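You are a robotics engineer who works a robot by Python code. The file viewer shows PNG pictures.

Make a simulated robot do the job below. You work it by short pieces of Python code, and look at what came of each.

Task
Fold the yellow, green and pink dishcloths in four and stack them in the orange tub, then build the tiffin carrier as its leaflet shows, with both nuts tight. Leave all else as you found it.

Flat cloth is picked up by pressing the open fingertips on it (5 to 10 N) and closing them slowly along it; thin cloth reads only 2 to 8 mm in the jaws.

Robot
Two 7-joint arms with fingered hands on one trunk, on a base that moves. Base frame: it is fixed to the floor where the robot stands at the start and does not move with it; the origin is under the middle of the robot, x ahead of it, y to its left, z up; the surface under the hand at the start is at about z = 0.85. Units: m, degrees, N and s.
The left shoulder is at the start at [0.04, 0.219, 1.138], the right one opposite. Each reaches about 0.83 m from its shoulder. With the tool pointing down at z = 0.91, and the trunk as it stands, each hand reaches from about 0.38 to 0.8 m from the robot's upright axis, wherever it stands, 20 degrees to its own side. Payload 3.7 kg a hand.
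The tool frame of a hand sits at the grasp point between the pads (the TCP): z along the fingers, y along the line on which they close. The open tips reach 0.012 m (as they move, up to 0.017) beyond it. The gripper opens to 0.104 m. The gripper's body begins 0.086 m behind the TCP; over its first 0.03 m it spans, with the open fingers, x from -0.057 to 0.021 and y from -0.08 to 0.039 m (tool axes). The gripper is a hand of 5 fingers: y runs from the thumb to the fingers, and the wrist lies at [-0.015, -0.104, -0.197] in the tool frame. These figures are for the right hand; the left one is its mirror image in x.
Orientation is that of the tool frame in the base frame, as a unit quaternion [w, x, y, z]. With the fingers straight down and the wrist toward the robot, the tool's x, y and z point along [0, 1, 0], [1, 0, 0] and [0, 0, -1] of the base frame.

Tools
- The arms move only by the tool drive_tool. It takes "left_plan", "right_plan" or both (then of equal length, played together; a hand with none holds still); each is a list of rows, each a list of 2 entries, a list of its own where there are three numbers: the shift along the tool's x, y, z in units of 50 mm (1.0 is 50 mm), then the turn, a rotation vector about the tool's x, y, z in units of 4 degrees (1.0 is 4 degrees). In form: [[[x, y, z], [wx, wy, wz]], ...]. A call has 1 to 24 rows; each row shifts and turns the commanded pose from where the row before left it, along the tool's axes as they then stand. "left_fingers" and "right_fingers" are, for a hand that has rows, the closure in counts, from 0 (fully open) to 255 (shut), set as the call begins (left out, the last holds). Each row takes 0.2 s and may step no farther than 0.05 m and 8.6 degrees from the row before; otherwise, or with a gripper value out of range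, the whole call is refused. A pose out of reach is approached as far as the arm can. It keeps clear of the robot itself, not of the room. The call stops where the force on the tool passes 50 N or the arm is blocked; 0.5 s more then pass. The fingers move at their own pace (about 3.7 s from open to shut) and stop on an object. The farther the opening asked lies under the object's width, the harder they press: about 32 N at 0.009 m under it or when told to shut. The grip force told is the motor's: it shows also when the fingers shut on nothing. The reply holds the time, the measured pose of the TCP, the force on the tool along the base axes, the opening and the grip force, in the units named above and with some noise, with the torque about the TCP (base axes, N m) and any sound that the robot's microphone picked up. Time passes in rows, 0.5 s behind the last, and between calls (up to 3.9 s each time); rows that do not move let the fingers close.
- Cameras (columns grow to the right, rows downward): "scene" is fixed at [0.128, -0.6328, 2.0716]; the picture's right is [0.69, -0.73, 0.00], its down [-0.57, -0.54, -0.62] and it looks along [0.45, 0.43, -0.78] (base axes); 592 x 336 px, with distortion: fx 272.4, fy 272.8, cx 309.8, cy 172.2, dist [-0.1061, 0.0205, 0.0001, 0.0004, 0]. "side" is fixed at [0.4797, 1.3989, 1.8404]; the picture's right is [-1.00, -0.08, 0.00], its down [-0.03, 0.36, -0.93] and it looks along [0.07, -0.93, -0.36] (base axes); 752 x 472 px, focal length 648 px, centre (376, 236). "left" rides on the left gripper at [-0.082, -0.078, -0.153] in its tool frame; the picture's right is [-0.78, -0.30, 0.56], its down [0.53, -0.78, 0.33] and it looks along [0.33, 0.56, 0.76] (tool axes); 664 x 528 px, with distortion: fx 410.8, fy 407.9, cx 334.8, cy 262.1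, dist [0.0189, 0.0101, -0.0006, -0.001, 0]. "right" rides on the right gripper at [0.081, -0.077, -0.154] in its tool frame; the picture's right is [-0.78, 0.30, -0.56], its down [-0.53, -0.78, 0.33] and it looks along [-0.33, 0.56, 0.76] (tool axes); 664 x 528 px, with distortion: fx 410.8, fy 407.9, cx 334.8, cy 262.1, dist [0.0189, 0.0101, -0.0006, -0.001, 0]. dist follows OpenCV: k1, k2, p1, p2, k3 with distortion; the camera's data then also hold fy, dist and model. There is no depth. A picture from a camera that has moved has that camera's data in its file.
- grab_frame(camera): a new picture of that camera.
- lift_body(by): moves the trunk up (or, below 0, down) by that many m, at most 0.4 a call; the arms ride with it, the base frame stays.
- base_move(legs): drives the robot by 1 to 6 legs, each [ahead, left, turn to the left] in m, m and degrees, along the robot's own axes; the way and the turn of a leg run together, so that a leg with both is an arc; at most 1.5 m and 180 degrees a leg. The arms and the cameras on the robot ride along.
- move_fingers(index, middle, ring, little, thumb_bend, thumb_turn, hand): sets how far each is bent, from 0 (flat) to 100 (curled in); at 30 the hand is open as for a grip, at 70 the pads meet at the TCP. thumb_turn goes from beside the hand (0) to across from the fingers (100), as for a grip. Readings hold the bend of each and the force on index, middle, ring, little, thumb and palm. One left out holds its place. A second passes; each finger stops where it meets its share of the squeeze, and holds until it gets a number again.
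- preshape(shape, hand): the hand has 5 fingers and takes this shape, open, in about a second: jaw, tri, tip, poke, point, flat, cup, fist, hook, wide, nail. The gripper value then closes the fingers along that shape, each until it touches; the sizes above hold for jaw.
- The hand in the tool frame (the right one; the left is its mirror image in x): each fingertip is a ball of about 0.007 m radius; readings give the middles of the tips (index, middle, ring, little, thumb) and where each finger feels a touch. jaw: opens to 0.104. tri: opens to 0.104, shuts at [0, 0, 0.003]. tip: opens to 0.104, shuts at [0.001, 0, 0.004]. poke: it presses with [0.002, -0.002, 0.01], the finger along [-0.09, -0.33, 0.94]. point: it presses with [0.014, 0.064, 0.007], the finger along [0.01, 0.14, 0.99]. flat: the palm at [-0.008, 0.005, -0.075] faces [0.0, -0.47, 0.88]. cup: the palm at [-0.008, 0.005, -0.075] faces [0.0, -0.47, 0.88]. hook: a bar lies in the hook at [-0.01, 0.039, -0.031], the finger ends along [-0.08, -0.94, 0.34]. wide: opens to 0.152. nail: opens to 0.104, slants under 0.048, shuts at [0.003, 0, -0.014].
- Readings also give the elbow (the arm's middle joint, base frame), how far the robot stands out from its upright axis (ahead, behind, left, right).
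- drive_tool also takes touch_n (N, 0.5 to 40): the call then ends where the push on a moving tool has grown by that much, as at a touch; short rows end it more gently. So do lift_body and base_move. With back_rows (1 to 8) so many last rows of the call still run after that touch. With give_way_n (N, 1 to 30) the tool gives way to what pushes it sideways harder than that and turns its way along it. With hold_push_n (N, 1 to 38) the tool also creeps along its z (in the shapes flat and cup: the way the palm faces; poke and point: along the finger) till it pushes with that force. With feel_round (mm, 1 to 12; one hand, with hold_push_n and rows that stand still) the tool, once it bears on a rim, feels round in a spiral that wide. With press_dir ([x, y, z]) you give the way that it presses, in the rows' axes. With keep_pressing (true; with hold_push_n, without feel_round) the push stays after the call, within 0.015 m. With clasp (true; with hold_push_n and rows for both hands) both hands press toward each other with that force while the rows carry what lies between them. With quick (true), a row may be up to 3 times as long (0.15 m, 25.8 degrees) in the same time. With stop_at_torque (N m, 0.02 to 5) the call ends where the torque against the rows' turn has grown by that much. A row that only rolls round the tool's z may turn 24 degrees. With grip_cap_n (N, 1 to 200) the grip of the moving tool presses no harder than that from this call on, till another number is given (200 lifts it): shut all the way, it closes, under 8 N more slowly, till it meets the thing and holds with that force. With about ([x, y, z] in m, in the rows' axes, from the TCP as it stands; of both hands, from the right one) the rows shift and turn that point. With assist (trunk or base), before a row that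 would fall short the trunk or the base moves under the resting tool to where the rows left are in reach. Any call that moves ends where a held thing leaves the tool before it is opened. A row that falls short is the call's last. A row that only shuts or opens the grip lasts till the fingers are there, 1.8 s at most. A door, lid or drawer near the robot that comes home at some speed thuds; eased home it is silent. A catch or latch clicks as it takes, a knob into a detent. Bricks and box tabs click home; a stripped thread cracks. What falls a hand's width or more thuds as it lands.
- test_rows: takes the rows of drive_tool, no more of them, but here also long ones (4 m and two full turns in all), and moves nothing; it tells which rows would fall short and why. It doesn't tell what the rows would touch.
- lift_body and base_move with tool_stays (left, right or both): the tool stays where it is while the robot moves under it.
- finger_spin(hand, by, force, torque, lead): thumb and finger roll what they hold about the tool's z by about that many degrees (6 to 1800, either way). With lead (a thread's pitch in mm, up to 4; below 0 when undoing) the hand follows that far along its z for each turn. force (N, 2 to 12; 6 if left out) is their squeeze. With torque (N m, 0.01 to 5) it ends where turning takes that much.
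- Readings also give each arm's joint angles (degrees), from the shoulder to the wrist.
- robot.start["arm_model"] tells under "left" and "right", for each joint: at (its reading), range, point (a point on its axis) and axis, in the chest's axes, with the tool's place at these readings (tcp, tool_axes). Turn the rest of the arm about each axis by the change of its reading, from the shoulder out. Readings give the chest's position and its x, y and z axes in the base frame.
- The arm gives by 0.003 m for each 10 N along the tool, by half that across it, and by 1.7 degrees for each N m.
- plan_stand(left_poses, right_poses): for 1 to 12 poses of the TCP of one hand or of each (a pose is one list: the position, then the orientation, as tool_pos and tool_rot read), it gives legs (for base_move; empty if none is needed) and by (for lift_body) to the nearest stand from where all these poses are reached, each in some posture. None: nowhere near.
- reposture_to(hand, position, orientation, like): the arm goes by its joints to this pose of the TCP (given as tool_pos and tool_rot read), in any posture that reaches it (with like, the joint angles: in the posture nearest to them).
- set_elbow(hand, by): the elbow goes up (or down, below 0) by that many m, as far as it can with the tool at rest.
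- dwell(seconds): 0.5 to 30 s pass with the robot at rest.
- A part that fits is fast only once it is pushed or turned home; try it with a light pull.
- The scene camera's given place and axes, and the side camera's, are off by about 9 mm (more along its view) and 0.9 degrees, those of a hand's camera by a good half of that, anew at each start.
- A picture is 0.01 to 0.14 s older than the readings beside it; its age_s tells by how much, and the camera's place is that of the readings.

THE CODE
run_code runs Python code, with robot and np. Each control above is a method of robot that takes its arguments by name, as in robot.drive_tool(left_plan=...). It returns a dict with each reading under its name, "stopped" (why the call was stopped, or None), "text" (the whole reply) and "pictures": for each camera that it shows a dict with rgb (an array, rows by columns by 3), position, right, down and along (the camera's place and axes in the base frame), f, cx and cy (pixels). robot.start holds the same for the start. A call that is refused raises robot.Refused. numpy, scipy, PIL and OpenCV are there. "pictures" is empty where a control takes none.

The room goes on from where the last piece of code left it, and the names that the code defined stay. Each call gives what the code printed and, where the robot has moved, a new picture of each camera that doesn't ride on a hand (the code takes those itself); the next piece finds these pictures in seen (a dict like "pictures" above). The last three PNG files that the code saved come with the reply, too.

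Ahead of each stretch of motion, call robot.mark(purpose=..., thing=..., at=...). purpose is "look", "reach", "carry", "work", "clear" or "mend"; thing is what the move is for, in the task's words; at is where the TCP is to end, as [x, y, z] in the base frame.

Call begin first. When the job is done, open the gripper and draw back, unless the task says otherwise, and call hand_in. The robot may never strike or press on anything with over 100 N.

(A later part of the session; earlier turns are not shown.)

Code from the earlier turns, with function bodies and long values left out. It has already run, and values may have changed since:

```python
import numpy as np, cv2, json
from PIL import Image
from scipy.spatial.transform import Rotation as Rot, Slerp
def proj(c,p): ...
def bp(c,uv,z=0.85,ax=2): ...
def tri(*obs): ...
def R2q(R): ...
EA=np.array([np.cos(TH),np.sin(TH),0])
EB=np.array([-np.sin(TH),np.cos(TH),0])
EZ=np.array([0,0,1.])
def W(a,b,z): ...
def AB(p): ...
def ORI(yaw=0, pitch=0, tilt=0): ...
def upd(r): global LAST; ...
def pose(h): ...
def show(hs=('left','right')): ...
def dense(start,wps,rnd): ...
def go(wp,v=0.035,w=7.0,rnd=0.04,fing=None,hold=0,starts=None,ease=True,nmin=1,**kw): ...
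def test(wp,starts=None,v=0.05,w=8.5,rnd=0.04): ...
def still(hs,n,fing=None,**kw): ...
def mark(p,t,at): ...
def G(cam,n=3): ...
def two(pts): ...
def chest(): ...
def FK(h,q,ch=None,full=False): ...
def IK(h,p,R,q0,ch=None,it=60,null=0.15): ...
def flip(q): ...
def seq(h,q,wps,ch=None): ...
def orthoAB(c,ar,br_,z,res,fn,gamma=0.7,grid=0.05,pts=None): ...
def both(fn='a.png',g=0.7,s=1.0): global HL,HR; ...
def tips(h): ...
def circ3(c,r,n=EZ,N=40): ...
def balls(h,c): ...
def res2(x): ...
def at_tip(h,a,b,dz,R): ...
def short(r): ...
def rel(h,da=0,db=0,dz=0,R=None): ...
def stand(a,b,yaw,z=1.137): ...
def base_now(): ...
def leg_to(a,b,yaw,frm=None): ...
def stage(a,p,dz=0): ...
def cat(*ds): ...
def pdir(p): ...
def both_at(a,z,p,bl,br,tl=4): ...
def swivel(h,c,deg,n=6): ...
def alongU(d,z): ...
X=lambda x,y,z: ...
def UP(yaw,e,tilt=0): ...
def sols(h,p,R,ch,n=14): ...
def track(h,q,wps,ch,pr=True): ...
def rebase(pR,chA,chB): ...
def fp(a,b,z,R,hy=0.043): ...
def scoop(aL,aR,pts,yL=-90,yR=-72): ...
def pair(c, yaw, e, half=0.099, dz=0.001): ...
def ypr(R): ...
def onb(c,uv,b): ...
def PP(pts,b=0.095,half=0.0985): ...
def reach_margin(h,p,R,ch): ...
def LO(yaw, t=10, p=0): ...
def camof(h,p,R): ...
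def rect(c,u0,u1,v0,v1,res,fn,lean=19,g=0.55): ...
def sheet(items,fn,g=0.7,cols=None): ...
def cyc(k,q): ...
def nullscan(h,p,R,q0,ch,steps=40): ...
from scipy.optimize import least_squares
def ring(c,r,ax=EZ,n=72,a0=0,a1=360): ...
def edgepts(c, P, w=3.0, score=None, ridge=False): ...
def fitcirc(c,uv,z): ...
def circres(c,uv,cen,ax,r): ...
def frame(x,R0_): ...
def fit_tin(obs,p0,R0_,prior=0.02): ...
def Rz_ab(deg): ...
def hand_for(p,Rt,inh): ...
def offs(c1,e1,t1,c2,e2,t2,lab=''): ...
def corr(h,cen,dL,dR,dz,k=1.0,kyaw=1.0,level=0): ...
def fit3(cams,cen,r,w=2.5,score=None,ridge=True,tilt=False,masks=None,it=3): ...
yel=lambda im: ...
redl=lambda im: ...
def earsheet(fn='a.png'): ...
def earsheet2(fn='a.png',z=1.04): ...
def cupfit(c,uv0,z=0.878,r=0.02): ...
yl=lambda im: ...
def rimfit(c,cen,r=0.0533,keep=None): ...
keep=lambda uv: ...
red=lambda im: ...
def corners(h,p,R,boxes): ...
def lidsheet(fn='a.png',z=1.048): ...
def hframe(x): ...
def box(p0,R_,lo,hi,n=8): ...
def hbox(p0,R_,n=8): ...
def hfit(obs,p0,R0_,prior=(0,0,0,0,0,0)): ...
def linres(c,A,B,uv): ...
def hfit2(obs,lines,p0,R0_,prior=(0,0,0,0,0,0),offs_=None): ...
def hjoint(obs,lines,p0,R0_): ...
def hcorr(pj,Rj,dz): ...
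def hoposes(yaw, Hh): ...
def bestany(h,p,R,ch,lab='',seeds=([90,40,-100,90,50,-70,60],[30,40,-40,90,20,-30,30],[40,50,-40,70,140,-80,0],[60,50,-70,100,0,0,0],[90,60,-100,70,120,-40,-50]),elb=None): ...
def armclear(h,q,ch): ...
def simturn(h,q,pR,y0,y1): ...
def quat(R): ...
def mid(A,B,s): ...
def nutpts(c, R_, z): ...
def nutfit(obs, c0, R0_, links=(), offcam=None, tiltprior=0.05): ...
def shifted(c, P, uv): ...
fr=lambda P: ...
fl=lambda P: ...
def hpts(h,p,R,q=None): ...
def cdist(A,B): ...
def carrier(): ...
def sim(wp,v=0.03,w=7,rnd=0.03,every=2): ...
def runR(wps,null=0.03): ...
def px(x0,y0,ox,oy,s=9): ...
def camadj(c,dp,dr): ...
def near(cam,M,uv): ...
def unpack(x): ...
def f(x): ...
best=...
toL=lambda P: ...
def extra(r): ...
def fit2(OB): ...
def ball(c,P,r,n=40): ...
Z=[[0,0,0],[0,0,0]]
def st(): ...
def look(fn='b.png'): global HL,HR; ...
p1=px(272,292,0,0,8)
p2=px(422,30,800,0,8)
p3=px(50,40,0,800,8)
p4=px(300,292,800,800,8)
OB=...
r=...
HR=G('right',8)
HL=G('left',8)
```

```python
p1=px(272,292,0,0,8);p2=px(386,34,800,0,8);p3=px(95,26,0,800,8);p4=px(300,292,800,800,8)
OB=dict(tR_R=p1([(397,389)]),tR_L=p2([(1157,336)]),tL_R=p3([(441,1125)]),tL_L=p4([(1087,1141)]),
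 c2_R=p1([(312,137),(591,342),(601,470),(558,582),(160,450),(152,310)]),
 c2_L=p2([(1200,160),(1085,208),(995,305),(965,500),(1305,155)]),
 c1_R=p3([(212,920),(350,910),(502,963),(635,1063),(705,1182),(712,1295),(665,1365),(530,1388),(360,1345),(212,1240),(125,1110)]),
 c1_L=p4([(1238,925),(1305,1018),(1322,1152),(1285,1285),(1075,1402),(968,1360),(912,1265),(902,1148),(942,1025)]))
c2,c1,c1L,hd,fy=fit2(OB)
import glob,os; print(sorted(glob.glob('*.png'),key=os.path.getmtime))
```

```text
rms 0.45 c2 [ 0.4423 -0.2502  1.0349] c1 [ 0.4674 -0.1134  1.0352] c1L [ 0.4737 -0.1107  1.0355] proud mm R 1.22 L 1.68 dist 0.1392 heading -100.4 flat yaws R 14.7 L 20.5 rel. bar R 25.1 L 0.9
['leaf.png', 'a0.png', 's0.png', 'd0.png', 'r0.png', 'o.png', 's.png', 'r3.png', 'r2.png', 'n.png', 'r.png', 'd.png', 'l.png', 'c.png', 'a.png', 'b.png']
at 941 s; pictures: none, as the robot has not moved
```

```python
mark('work','second nut',pose('right')[0])
r=upd(robot.drive_tool(right_plan=[[[0,0,0],[0,0,1.1/4]]]*15,stop_at_torque=0.18))
st(); HR=G('right',8);HL=G('left',8)
sheet([(HR,(322,342),50,8),(HL,(436,84),50,8),(HR,proj(HR,c1)[0],50,8),(HL,(350,342),50,8)],'b.png',g=0.45,cols=2); print(np.round(proj(HR,c1)))
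Image.fromarray(np.hstack([HL['rgb'],HR['rgb']])).save('a.png')
```

```text
t 945.0 stopped: stopped in row 15 (right hand): the torque grew by the amount asked; the commanded pose is now the measured one base [0.0226, 0.0112, -27.5] chest z 1.2303
  left xyz [ 0.4488 -0.1832  1.0327] abz [ 0.4725 -0.1083  1.0327] F [3.2, -1.0, 0.8] T [-0.02, -0.07, 0.29] open 0.0213 grip 32.1 ff [28.8, 0.0, 0.0, 0.1, 26.0, 0.0] 
     q [83.0, 34.0, -81.7, 113.4, 60.0, -68.9, 45.0] elbow [0.4728, 0.2049, 1.2001]
  right xyz [ 0.399  -0.3188  1.0332] abz [ 0.4453 -0.2501  1.0332] F [-3.5, 1.6, 0.6] T [0.04, 0.01, 0.48] open 0.0181 grip 31.7 ff [32.3, 0.1, 0.1, 0.1, 35.6, 0.0] 
     q [68.0, 43.2, -62.6, 116.1, 55.0, -80.8, 43.2] elbow [0.066, -0.4889, 1.1481]
{'left_touch': [[-0.0011, 0.0163, 0.0044], None, None, None, [0.0023, -0.0124, 0.0018]], 'right_touch': [[-0.0004, 0.0134, 0.0029], None, None, None, [-0.0021, -0.0155, 0.003]]} [('left', [-0.0003, 0.0202, 0.0045], [0.0021, -0.016, 0.0024], np.float64(-55.0)), ('right', [0.0017, 0.0159, 0.0028], [-0.0025, -0.0199, 0.003], np.float64(4.4))] ['stands out: [0.54, 0.29, 0.44, 0.5]', 'stopped in row 15 (right hand): the torque grew by the amount asked; the commanded pose is now the measured one']
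[[76. 96.]]
at 945 s; pictures: scene, side, _x.png, b.png, a.png
```

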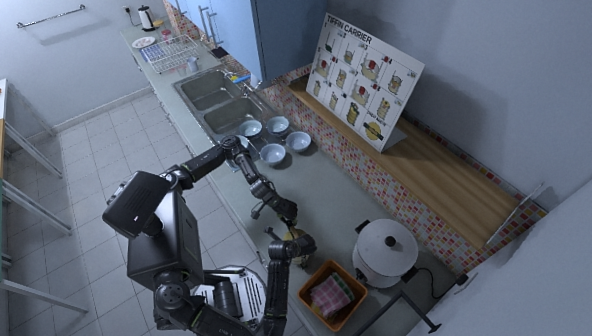

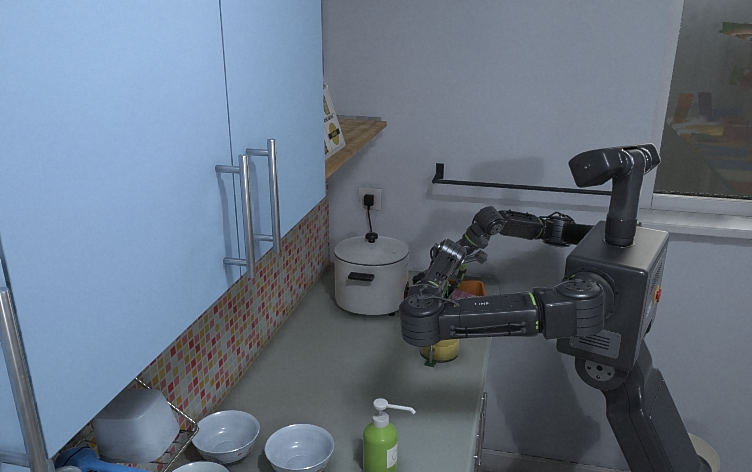

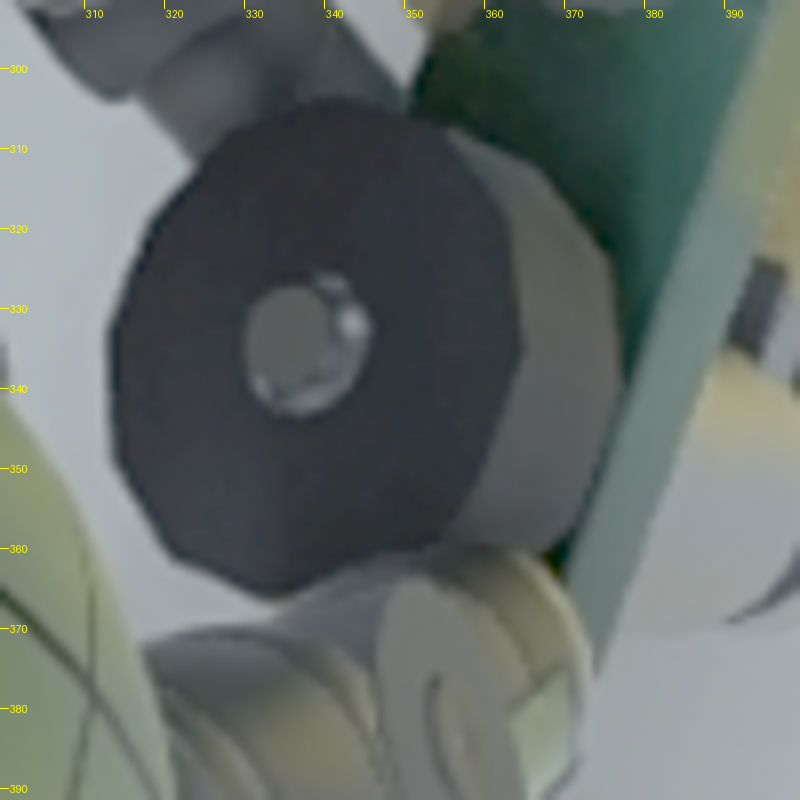

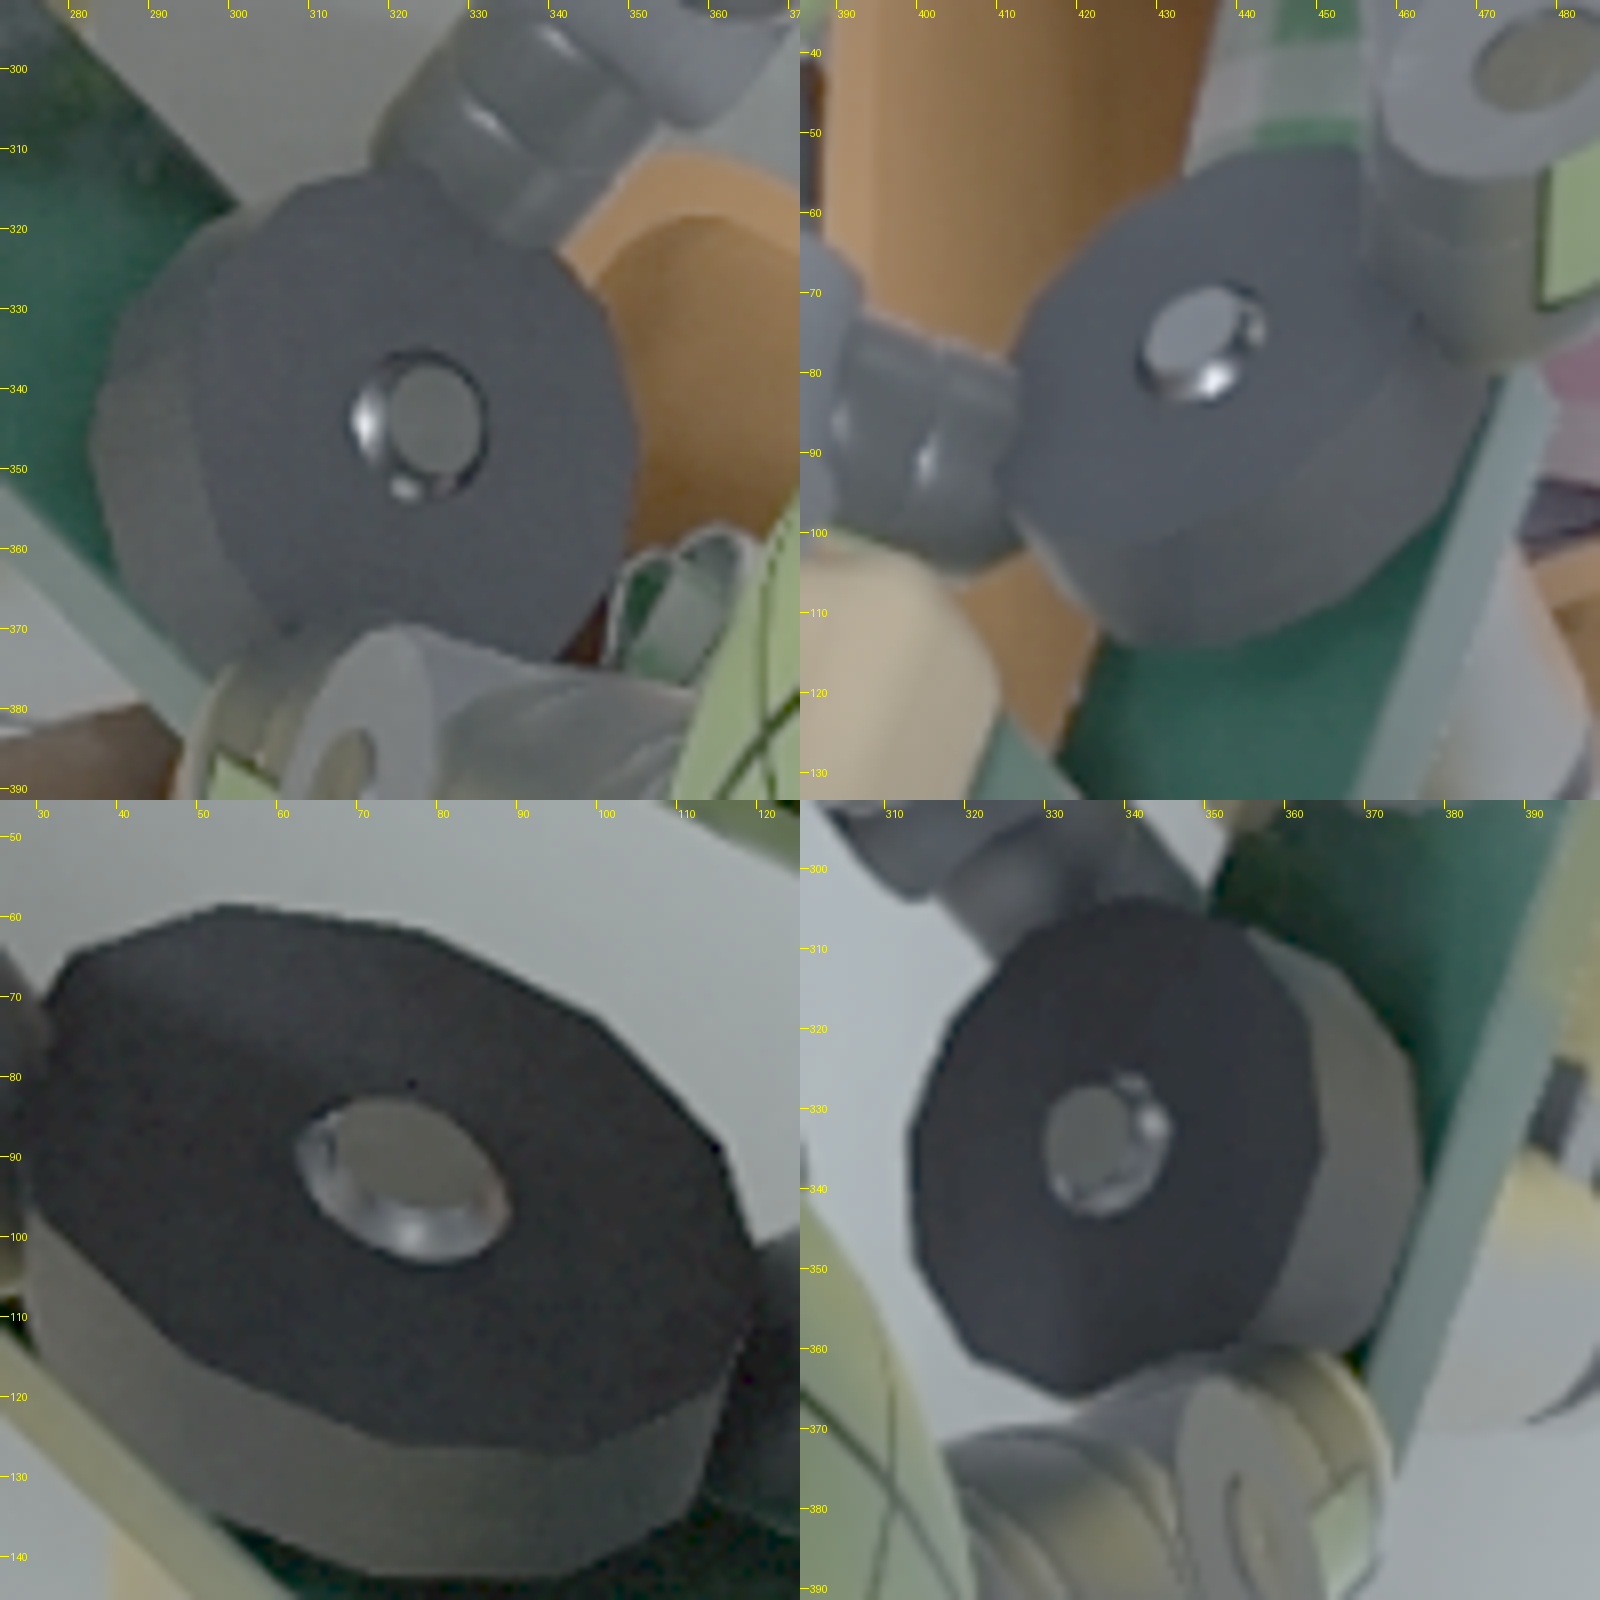

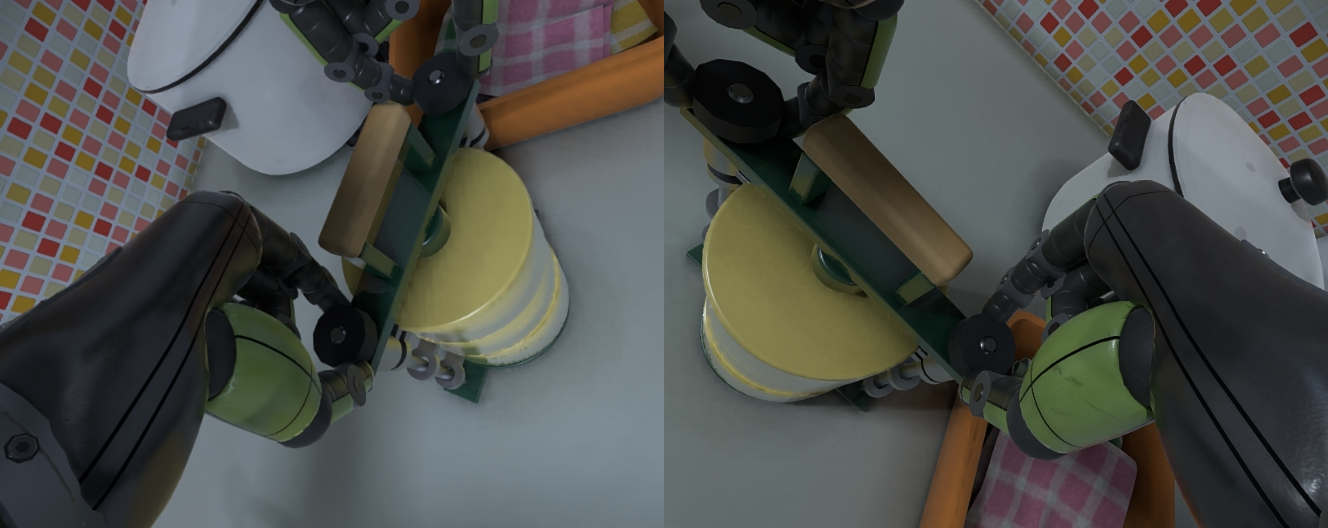

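```python
p1=px(272,292,0,0,8);p2=px(386,34,800,0,8);p3=px(26,46,0,800,8);p4=px(300,292,800,800,8)
OB=dict(tR_R=p1([(434,418)]),tR_L=p2([(1193,330)]),tL_R=p3([(411,1152)]),tL_L=p4([(1090,1140)]),
 c2_R=p1([(283,188),(598,297),(640,438),(625,568),(193,400),(208,275)]),
 c2_L=p2([(1238,155),(1118,207),(1028,302),(1000,485)]),
 c1_R=p3([(72,955),(228,905),(420,930),(600,1020),(722,1148),(715,1408),(575,1445),(392,1442),(190,1358),(32,1212)]),
 c1_L=p4([(1245,925),(1307,1020),(1324,1155),(1287,1287),(1075,1402),(972,1360),(914,1262),(906,1143),(948,1020)]))
c2,c1,c1L,hd,fy=fit2(OB)
```

```text
rms 0.58 c2 [ 0.4409 -0.2481  1.0365] c1 [ 0.4687 -0.1124  1.0349] c1L [ 0.4749 -0.1104  1.0355] proud mm R 0.89 L 1.70 dist 0.1388 heading -101.6 flat yaws R 14.9 L 19.3 rel. bar R 26.5 L 0.9
at 945 s; pictures: none, as the robot has not moved
```

View /tmp/_x.png

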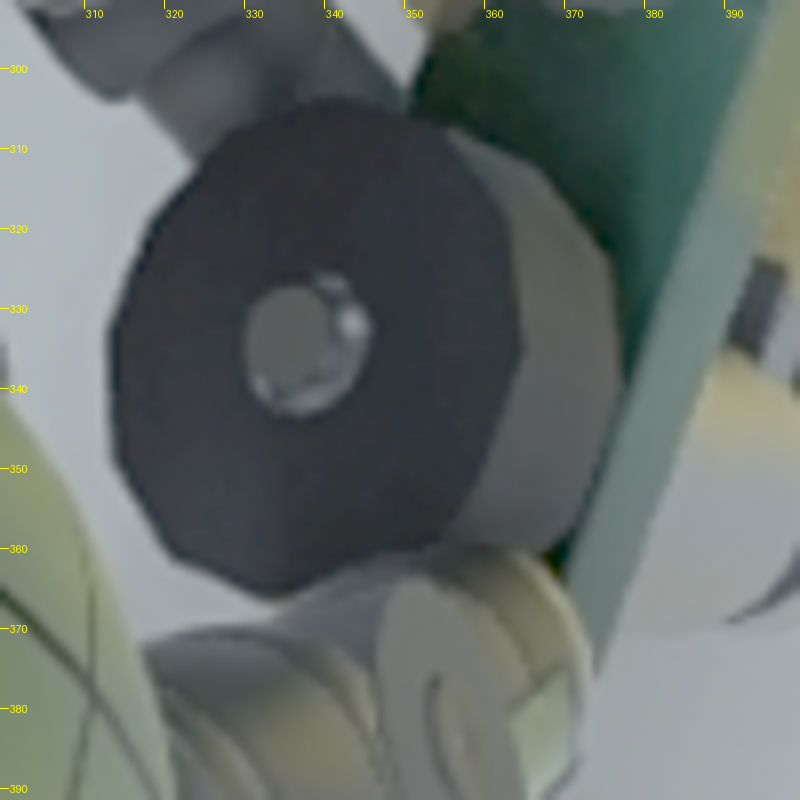

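```python
pl_,Rl_=pose('left'); pr_,Rr_=pose('right')
mark('clear','both nuts',pr_+EZ*0.05)
up=[[[0,0,-x/0.05],[0,0,0]] for x in (0.005,0.011,0.014,0.012,0.006)]
r=upd(robot.drive_tool(left_plan=[Z]*5+up,right_plan=[Z]*5+up,left_fingers=150,right_fingers=150,grip_cap_n=200)); show()
HR=G('right',8);HL=G('left',8)
Image.fromarray((((np.hstack([HL['rgb'],HR['rgb']])/255.)**0.7)*255).astype(np.uint8)).save('a.png')
print(np.round(proj(HR,[c2,c1])),np.round(proj(HL,[c2+c1L-c1,c1L])))
```

```text
t 948.8 stopped: None base [0.0226, 0.0112, -27.5] chest z 1.2303
  left xyz [ 0.4472 -0.1831  1.0811] abz [ 0.4709 -0.1084  1.0811] F [0.0, 0.1, 0.4] T [0.03, 0.0, -0.04] open 0.0418 grip 0.1 ff [0.0, 0.1, 0.1, 0.0, 0.0, 0.0] 
     q [87.8, 33.5, -77.9, 112.7, 67.0, -72.9, 42.9] elbow [0.474, 0.202, 1.2241]
  right xyz [ 0.4003 -0.3202  1.0811] abz [ 0.4468 -0.2513  1.0811] F [0.2, -0.1, 0.0] T [0.01, 0.01, 0.0] open 0.0439 grip 0.1 ff [0.1, 0.0, 0.1, 0.0, 0.1, 0.1] 
     q [73.4, 41.8, -59.4, 115.1, 60.3, -86.5, 43.1] elbow [0.0788, -0.489, 1.17]
[[273. 361.]
 [ 61. 161.]] [[462. 130.]
 [385. 352.]]
at 949 s; pictures: scene, side, a.png
```

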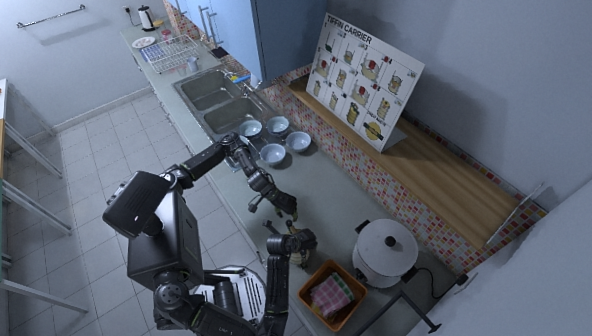

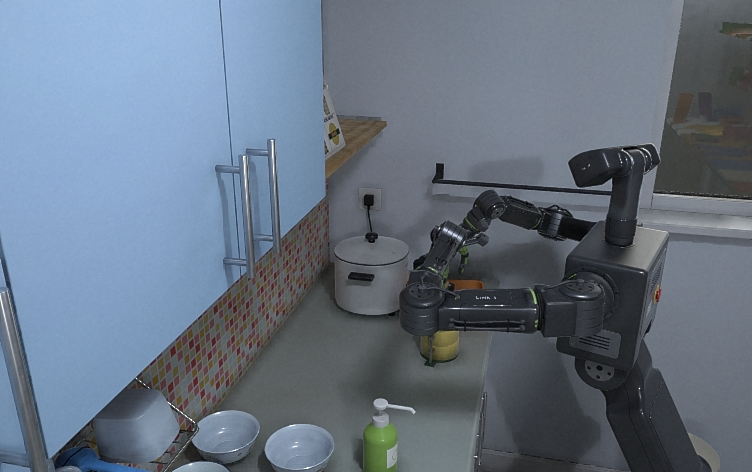

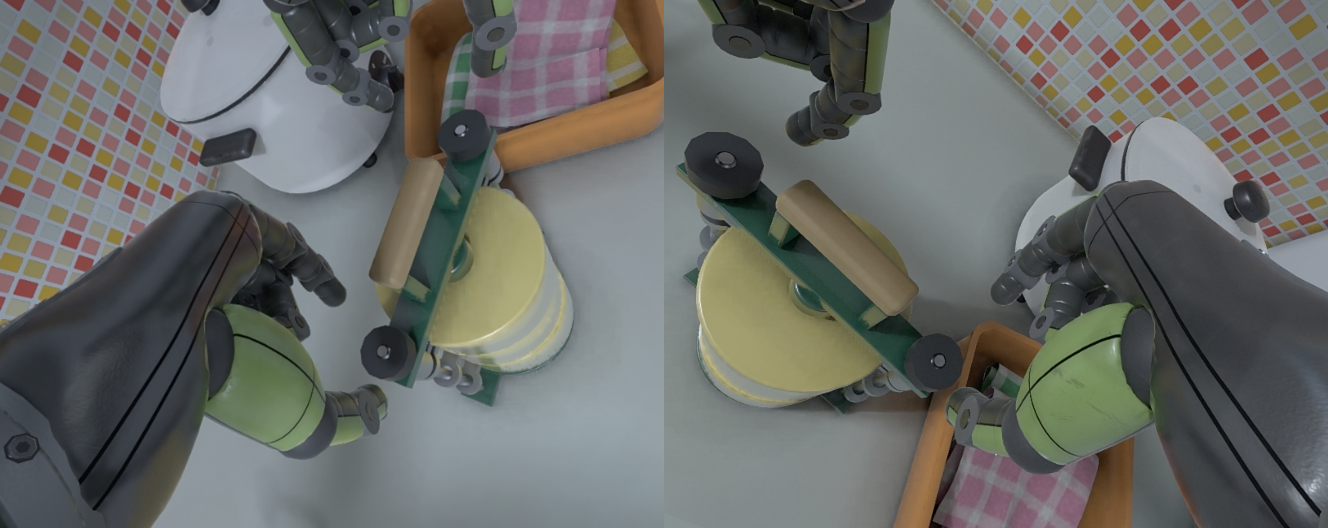

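```python
sheet([(HR,(268,365),45,9),(HL,(470,140),45,9),(HR,(55,168),45,9),(HL,(392,358),45,9)],'b.png',g=0.5,cols=2)
```

```text
at 949 s; pictures: _x.png, b.png
```

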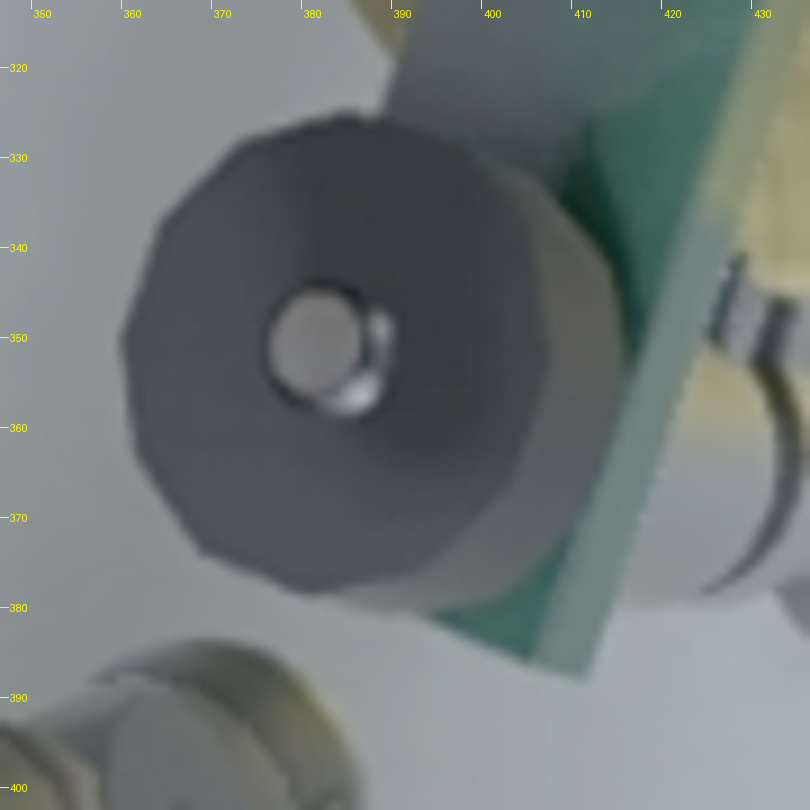

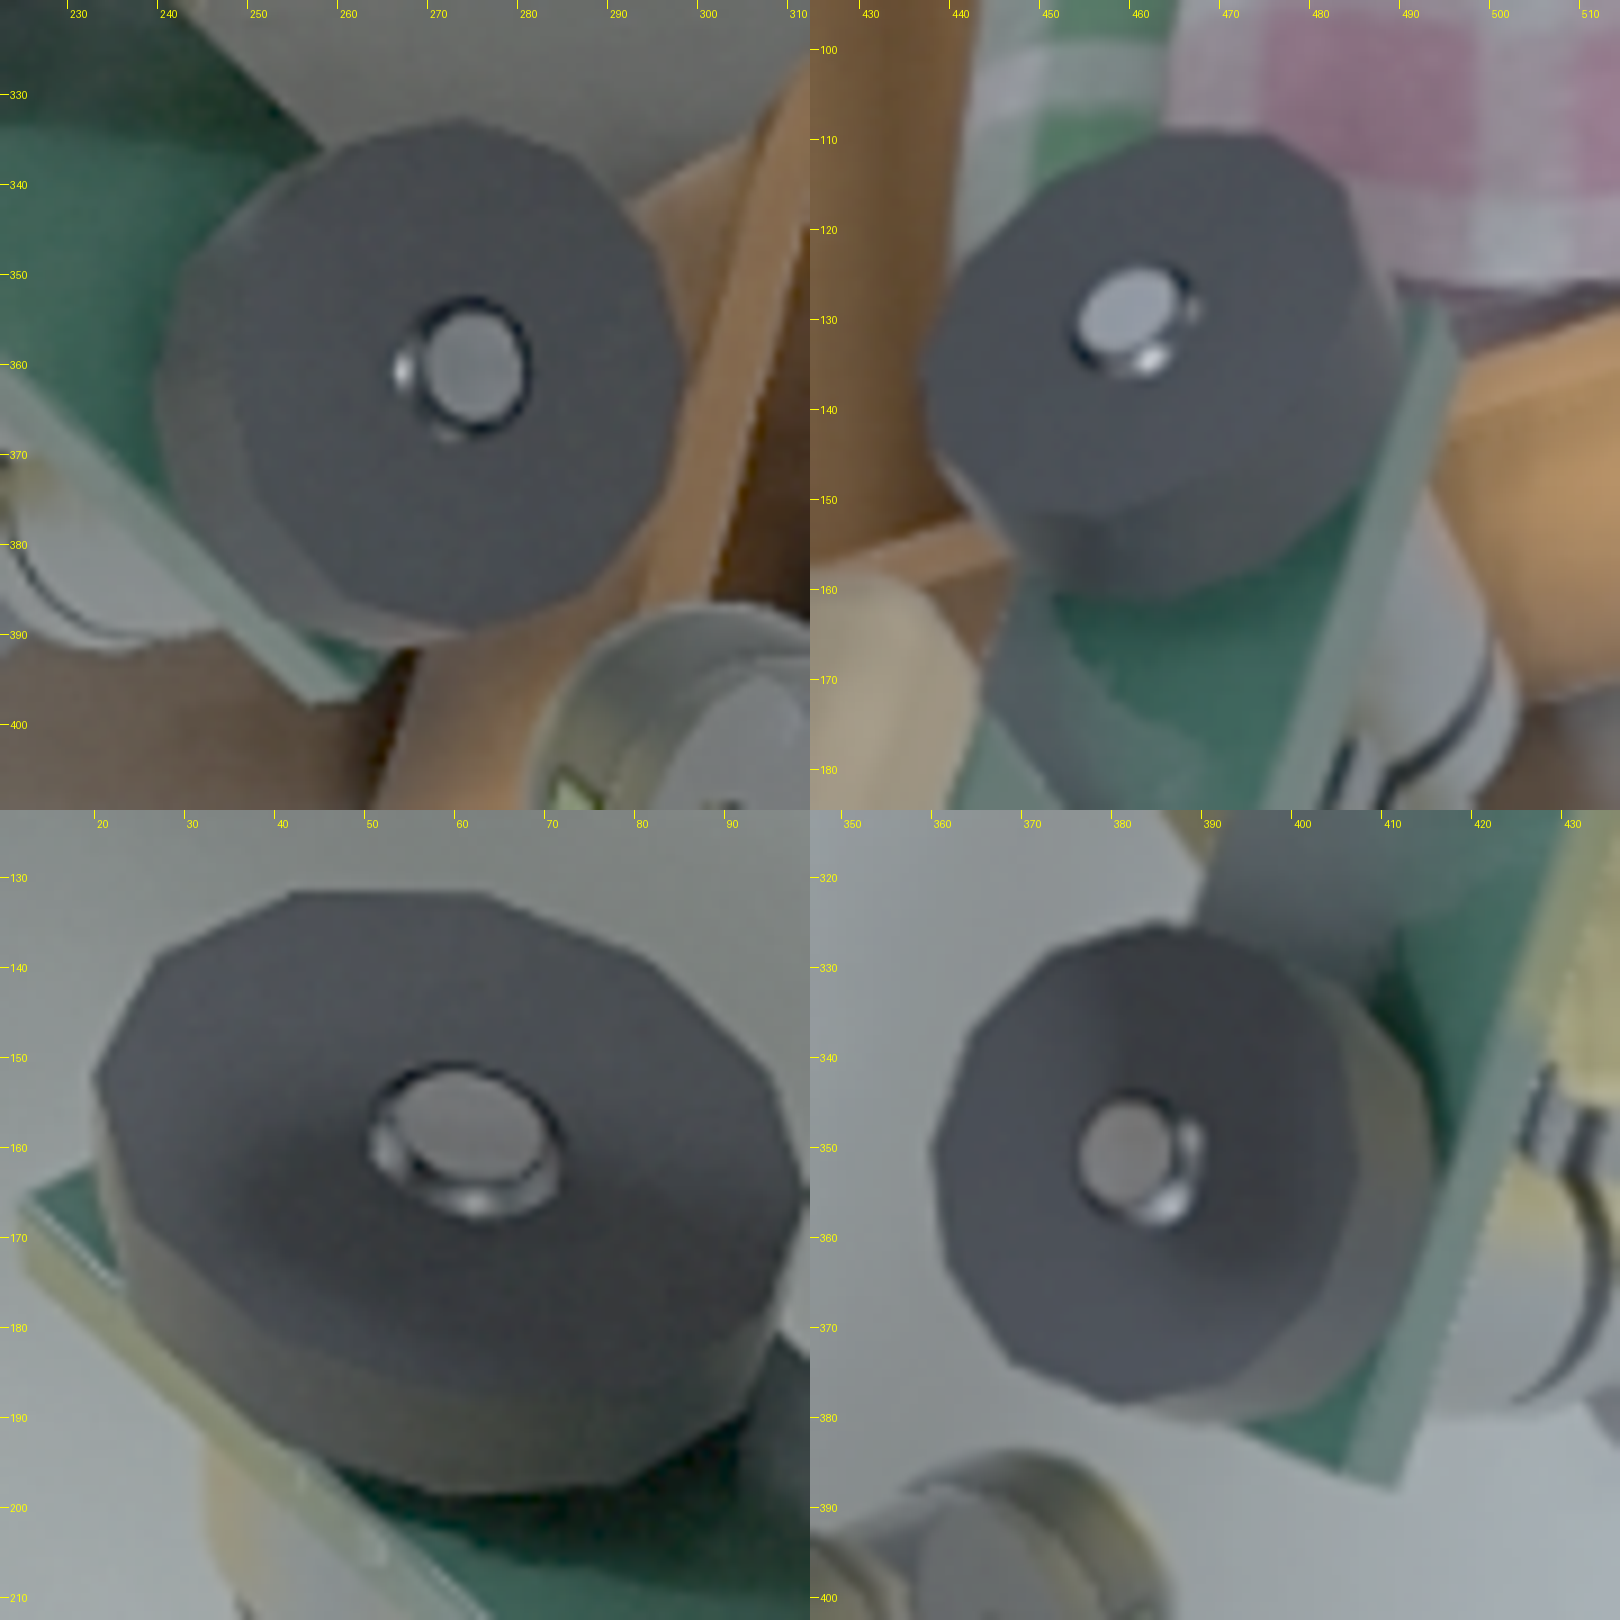

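```python
p1=px(223,320,0,0);p2=px(425,95,810,0);p3=px(10,123,0,810);p4=px(347,313,810,810)
OB=dict(tR_R=p1([(473,366)]),tR_L=p2([(1128,309)]),tL_R=p3([(470,1124)]),tL_L=p4([(1126,1152)]),
 c2_R=p1([(465,120),(578,157),(655,250),(686,375),(665,505),(590,595),(470,630),(345,598),(258,502),(345,145)]),
 c2_L=p2([(1160,133),(1270,135),(1343,190),(1055,185),(962,268),(920,370),(935,458),(1003,510),(1110,512)]),
 c1_R=p3([(292,892),(485,893),(652,962),(770,1075),(803,1200),(160,958),(92,1075),(138,1215)]),
 c1_L=p4([(1160,920),(1050,950),(970,1035),(930,1150),(948,1268),(1012,1362),(1120,1405),(1235,1382),(1322,1298),(1360,1170),(1340,1050)]))
c2,c1,c1L,hd,fy=fit2(OB)
# bar corners: align the left camera on each nut's centre, then triangulate the corner next to it
def centre_px(cam,c0,uv):
    def f(x): return near(cam,nutpts(c0+x[:3],ORI(np.degrees(x[3]))@Rot.from_rotvec([x[4],x[5],0]).as_matrix(),0),uv)+[x[4]/.02*.3,x[5]/.02*.3]
    b=min((least_squares(f,np.r_[0,0,0,np.radians(y),0,0],x_scale=[.001]*3+[.05]*3) for y in (0,10,20)),key=lambda s:s.cost)
    return proj(cam,c0+b.x[:3])[0]
L0=camadj(HL,best.x[:3],best.x[3:6])
for nm,c,kR,kL,tR_,tL_,bR_,bL_,tk in (('right',c2,'c2_R','c2_L',p1([(358,698)]),p2([(1432,303)]),p1([(308,703)]),p2([(1462,352)]),'tR'),('left',c1,'c1_R','c1_L',p3([(20,1200)]),p4([(1338,1470)]),p3([(22,1262)]),p4([(1400,1492)]),'tL')):
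    La=shifted(L0,c,OB[tk+'_L'][0]); uR=centre_px(HR,c,OB[kR]); uL=centre_px(La,c,OB[kL])
    cc_=bp(HR,uR,c[2])[0]; Ls=shifted(L0,cc_,uL)
    t,e1=tri((HR,tR_[0]),(Ls,tL_[0])); b,e2=tri((HR,bR_[0]),(Ls,bL_[0])); tip,e3=tri((HR,OB[tk+'_R'][0]),(Ls,OB[tk+'_L'][0]))
    print(nm,'face over bar top %.1f bottom %.1f mm; tip proud %.2f'%((cc_-t)[2]*1000,(cc_-b)[2]*1000,(tip-cc_)[2]*1000),e1,e2,e3,'corner offs',np.round(AB(t-cc_)*1000,1))
```

```text
rms 0.29 c2 [ 0.4416 -0.2486  1.0366] c1 [ 0.469  -0.1123  1.036 ] c1L [ 0.4753 -0.1106  1.0367] proud mm R 1.96 L 1.95 dist 0.1386 heading -101.5 flat yaws R 14.5 L 19.6 rel. bar R 25.9 L 1.1
right face over bar top 14.6 bottom 19.0 mm; tip proud 2.28 [0.0003 0.0003] [0.0002 0.0002] [0. 0.] corner offs [-14.8  -8.2 -14.6]
left face over bar top 14.5 bottom 22.2 mm; tip proud 2.03 [0.0003 0.0003] [0.0002 0.0002] [0. 0.] corner offs [ -9.4  15.4 -14.5]
at 949 s; pictures: none, as the robot has not moved
```

```python
pl_,Rl_=pose('left'); pr_,Rr_=pose('right')
nL=(c1+c1L)/2; nR=c2+(c1L-c1)/2; cc=(nL+nR)/2; vb=(nL-nR)/np.linalg.norm(nL-nR)
wp=dict(left=[(pl_+EZ*0.03+EB*0.02,Rl_),(W(0.44,0.09,1.15),LO(-40,-10,20))],right=[(pr_+EZ*0.03-EB*0.005,Rr_),(W(0.37,-0.31,1.15),ORI(5,25))])
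sim(wp,v=0.03,w=5,rnd=0.03,every=1); r=test(wp)
```

```text
0 hands 0.048 7 7 carr L 0.026 R 0.032 soap 0.221 err 0.000 0.000 [ 89.  34. -77. 113.  69. -73.  42.] [ 75.  42. -59. 114.  62. -87.  42.] elbR [ 0.16 -0.47  1.18]
1 hands 0.076 7 7 carr L 0.051 R 0.048 soap 0.225 err 0.000 0.000 [ 90.  38. -75. 115.  72. -74.  41.] [ 77.  43. -58. 115.  64. -88.  42.] elbR [ 0.15 -0.48  1.19]
2 hands 0.114 7 7 carr L 0.076 R 0.058 soap 0.220 err 0.000 0.000 [ 90.  44. -74. 121.  71. -73.  44.] [ 76.  47. -57. 119.  63. -85.  43.] elbR [ 0.13 -0.49  1.19]
3 hands 0.155 7 7 carr L 0.102 R 0.069 soap 0.222 err 0.000 0.000 [ 88.  51. -72. 127.  71. -70.  46.] [ 74.  52. -55. 124.  62. -82.  43.] elbR [ 0.11 -0.5   1.18]
4 hands 0.196 7 7 carr L 0.128 R 0.081 soap 0.232 err 0.000 0.000 [ 87.  59. -70. 132.  71. -68.  47.] [ 72.  56. -53. 128.  61. -78.  44.] elbR [ 0.09 -0.51  1.19]
5 hands 0.237 7 7 carr L 0.155 R 0.094 soap 0.246 err 0.000 0.000 [ 86.  66. -68. 136.  71. -64.  47.] [ 70.  61. -51. 132.  60. -73.  44.] elbR [ 0.06 -0.51  1.19]
6 hands 0.278 7 7 carr L 0.183 R 0.108 soap 0.264 err 0.000 0.000 [ 84.  75. -66. 140.  73. -59.  47.] [ 68.  67. -50. 135.  60. -68.  45.] elbR [ 0.03 -0.52  1.19]
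7 hands 0.318 7 7 carr L 0.210 R 0.122 soap 0.281 err 0.004 0.000 [ 83.  84. -65. 142.  75. -52.  45.] [ 65.  73. -48. 138.  58. -62.  46.] elbR [-0.   -0.52  1.2 ]
8 hands 0.338 7 7 carr L 0.224 R 0.130 soap 0.288 err 0.014 0.000 [ 82.  89. -64. 142.  76. -49.  44.] [ 63.  76. -47. 140.  58. -58.  46.] elbR [-0.02 -0.52  1.2 ]
every row is in reach
left fingertips at the last pose, as now bent (base frame): [[0.465, -0.004, 1.156], [0.447, 0.043, 1.19], [0.458, 0.058, 1.194], [0.465, 0.068, 1.198], [0.43, 0.037, 1.137]]
right fingertips at the last pose, as now bent (base frame): [[0.342, -0.367, 1.159], [0.29, -0.372, 1.191], [0.283, -0.387, 1.197], [0.278, -0.398, 1.202], [0.289, -0.363, 1.135]]
at 949 s; pictures: scene, side
```

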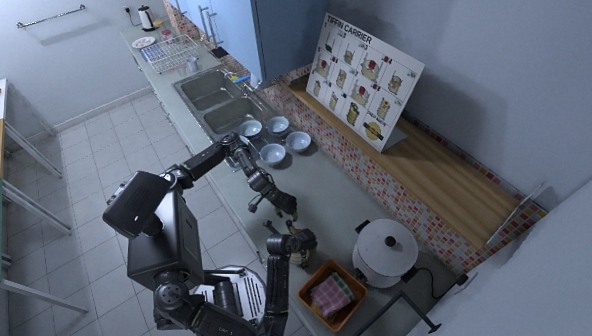

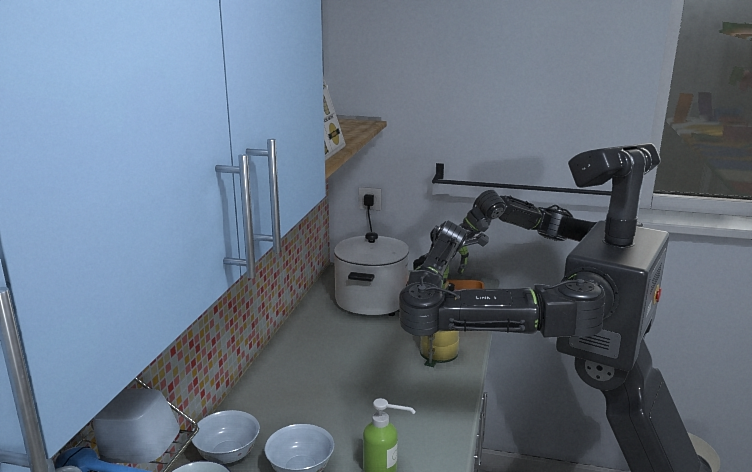

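```python
wp=dict(left=[(pl_+EZ*0.03+EB*0.02,Rl_),(W(0.47,0.05,1.15),LO(-52,-20,5))],right=[(pr_+EZ*0.035-EA*0.005,Rr_),(W(0.36,-0.26,1.17),ORI(22,25))])
sim(wp,v=0.03,w=5,rnd=0.03,every=1)
```

```text
0 hands 0.046 7 7 carr L 0.026 R 0.031 soap 0.221 err 0.000 0.000 [ 89.  34. -77. 113.  69. -73.  42.] [ 75.  42. -59. 115.  62. -87.  43.] elbR [ 0.16 -0.47  1.18]
1 hands 0.069 7 7 carr L 0.051 R 0.046 soap 0.225 err 0.000 0.000 [ 90.  38. -75. 115.  73. -74.  40.] [ 78.  43. -58. 116.  65. -89.  43.] elbR [ 0.16 -0.47  1.19]
2 hands 0.105 7 7 carr L 0.069 R 0.054 soap 0.220 err 0.000 0.000 [ 90.  42. -73. 116.  76. -73.  39.] [ 76.  46. -56. 120.  66. -85.  42.] elbR [ 0.14 -0.48  1.19]
3 hands 0.147 7 7 carr L 0.089 R 0.064 soap 0.218 err 0.000 0.000 [ 89.  47. -71. 118.  80. -71.  37.] [ 75.  50. -54. 124.  66. -81.  40.] elbR [ 0.12 -0.49  1.19]
4 hands 0.180 1 1 carr L 0.109 R 0.075 soap 0.220 err 0.000 0.000 [ 87.  52. -69. 119.  84. -69.  35.] [ 73.  55. -52. 128.  68. -76.  38.] elbR [ 0.09 -0.5   1.19]
5 hands 0.208 1 1 carr L 0.130 R 0.088 soap 0.226 err 0.000 0.000 [ 86.  57. -67. 119.  89. -67.  32.] [ 71.  59. -49. 131.  69. -71.  36.] elbR [ 0.07 -0.51  1.19]
6 hands 0.236 1 1 carr L 0.151 R 0.101 soap 0.234 err 0.000 0.000 [ 85.  62. -65. 119.  94. -65.  28.] [ 69.  64. -46. 134.  71. -65.  33.] elbR [ 0.04 -0.52  1.19]
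7 hands 0.265 1 1 carr L 0.172 R 0.115 soap 0.242 err 0.000 0.000 [ 83.  66. -63. 119.  99. -64.  24.] [ 66.  70. -44. 136.  74. -58.  30.] elbR [ 0.01 -0.52  1.19]
8 hands 0.280 1 1 carr L 0.183 R 0.122 soap 0.246 err 0.000 0.000 [ 82.  69. -63. 119. 102. -63.  22.] [ 64.  73. -43. 137.  76. -54.  28.] elbR [-0.   -0.52  1.2 ]
at 949 s; pictures: none, as the robot has not moved
```

```python
wp=dict(left=[(pl_+EZ*0.03+EB*0.02,Rl_),(W(0.47,0.05,1.15),LO(-52,-20,5))],right=[(pr_+EZ*0.04-EA*0.005,Rr_),(W(0.385,-0.245,1.2),ORI(14,20))])
sim(wp,v=0.03,w=5,rnd=0.03,every=4)
mark('clear','tiffin carrier',wp['right'][-1][0])
go(wp,v=0.022,w=4,rnd=0.03,fing=dict(left=0,right=0)); show()
both('a.png')
S1=G('scene',4); D1=G('side',4)
print(robot.start.keys() if hasattr(robot.start,'keys') else None)
```

```text
0 hands 0.045 7 7 carr L 0.024 R 0.031 soap 0.220 err 0.000 0.000 [ 89.  34. -77. 113.  69. -73.  42.] [ 75.  42. -59. 115.  62. -87.  43.] elbR [ 0.16 -0.47  1.18]
4 hands 0.183 7 7 carr L 0.118 R 0.090 soap 0.222 err 0.000 0.000 [ 87.  54. -68. 119.  86. -68.  33.] [ 78.  50. -52. 126.  67. -83.  42.] elbR [ 0.12 -0.49  1.2 ]
7 hands 0.261 1 1 carr L 0.183 R 0.132 soap 0.246 err 0.000 0.000 [ 82.  69. -63. 119. 102. -63.  22.] [ 78.  58. -47. 133.  70. -75.  41.] elbR [ 0.08 -0.51  1.21]
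t 951.8 stopped: None base [0.0226, 0.0112, -27.5] chest z 1.2296
  left xyz [ 0.4712 -0.0263  1.1496] abz [0.4693 0.0502 1.1496] F [0.3, -0.1, 0.4] T [0.09, 0.01, -0.06] open 0.0975 grip 0.0 ff [0.0, 0.1, 0.1, 0.0, 0.0, 0.0] 
     q [82.0, 68.9, -62.0, 119.0, 102.2, -63.3, 22.3] elbow [0.4058, 0.3852, 1.2208]
  right xyz [ 0.3401 -0.3023  1.2002] abz [ 0.3845 -0.2434  1.2002] F [0.3, 0.0, 0.2] T [-0.01, 0.03, 0.01] open 0.0999 grip 0.0 ff [0.1, 0.0, 0.0, 0.0, 0.0, 0.0] 
     q [76.2, 56.0, -44.1, 133.4, 69.5, -77.5, 41.0] elbow [0.0049, -0.5151, 1.1988]
dict_keys(['stopped', 'text', 'clock', 'left_tool_pos', 'left_tool_rot', 'left_ft_force', 'left_ft_torque', 'left_opening', 'left_gripper_force', 'left_shape', 'left_bend', 'left_finger forces', 'left_fingertips', 'left_joint angles', 'left_elbow', 'right_tool_pos', 'right_tool_rot', 'right_ft_force', 'right_ft_torque', 'right_opening', 'right_gripper_force', 'right_shape', 'right_bend', 'right_finger forces', 'right_fingertips', 'right_joint angles', 'right_elbow', 'trunk travel left (down, up)', 'robot x, y, heading', 'stands out', 'chest position', 'chest axes', 'pictures', 'arm_model'])
at 957 s; pictures: scene, side, a.png
```

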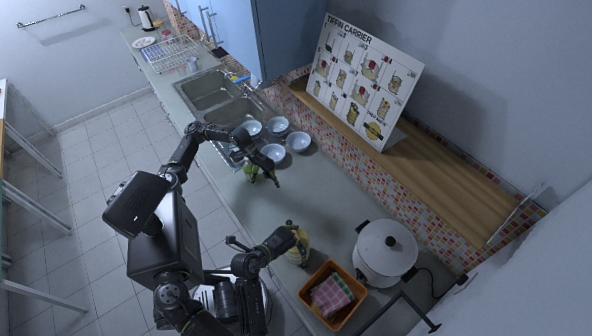

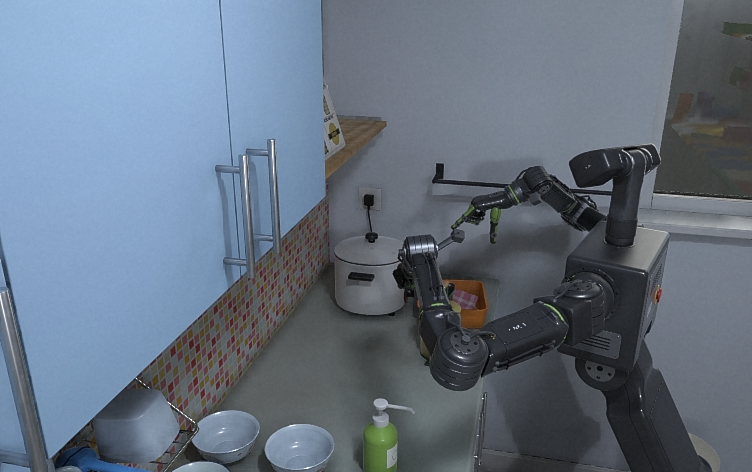

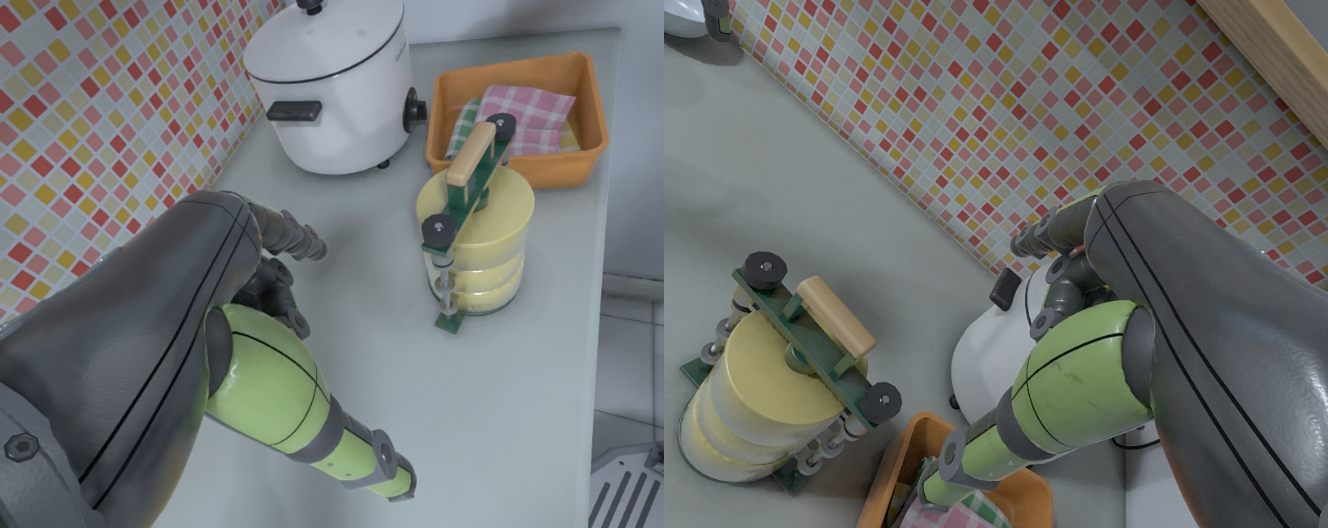

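```python
P0=robot.start['pictures']; print(P0.keys())
def up_(a,box,s,g=0.75): return Image.fromarray(((a/255.)**g*255).astype(np.uint8)).crop(box).resize((int((box[2]-box[0])*s),int((box[3]-box[1])*s)),Image.BICUBIC)
b=(100,0,500,336); im=Image.new('RGB',(1600,672)); im.paste(up_(P0['scene']['rgb'],b,2),(0,0)); im.paste(up_(S1['rgb'],b,2),(800,0)); im.save('c.png')
HL=G('left',5); HR=G('right',5)
im=Image.new('RGB',(1500,900)); im.paste(up_(HL['rgb'],(390,40,640,340),3),(0,0)); im.paste(up_(HR['rgb'],(0,228,250,528),3),(750,0)); im.save('d.png')
```

```text
dict_keys(['scene', 'right', 'left', 'side'])
at 963 s; pictures: c.png, d.png
```

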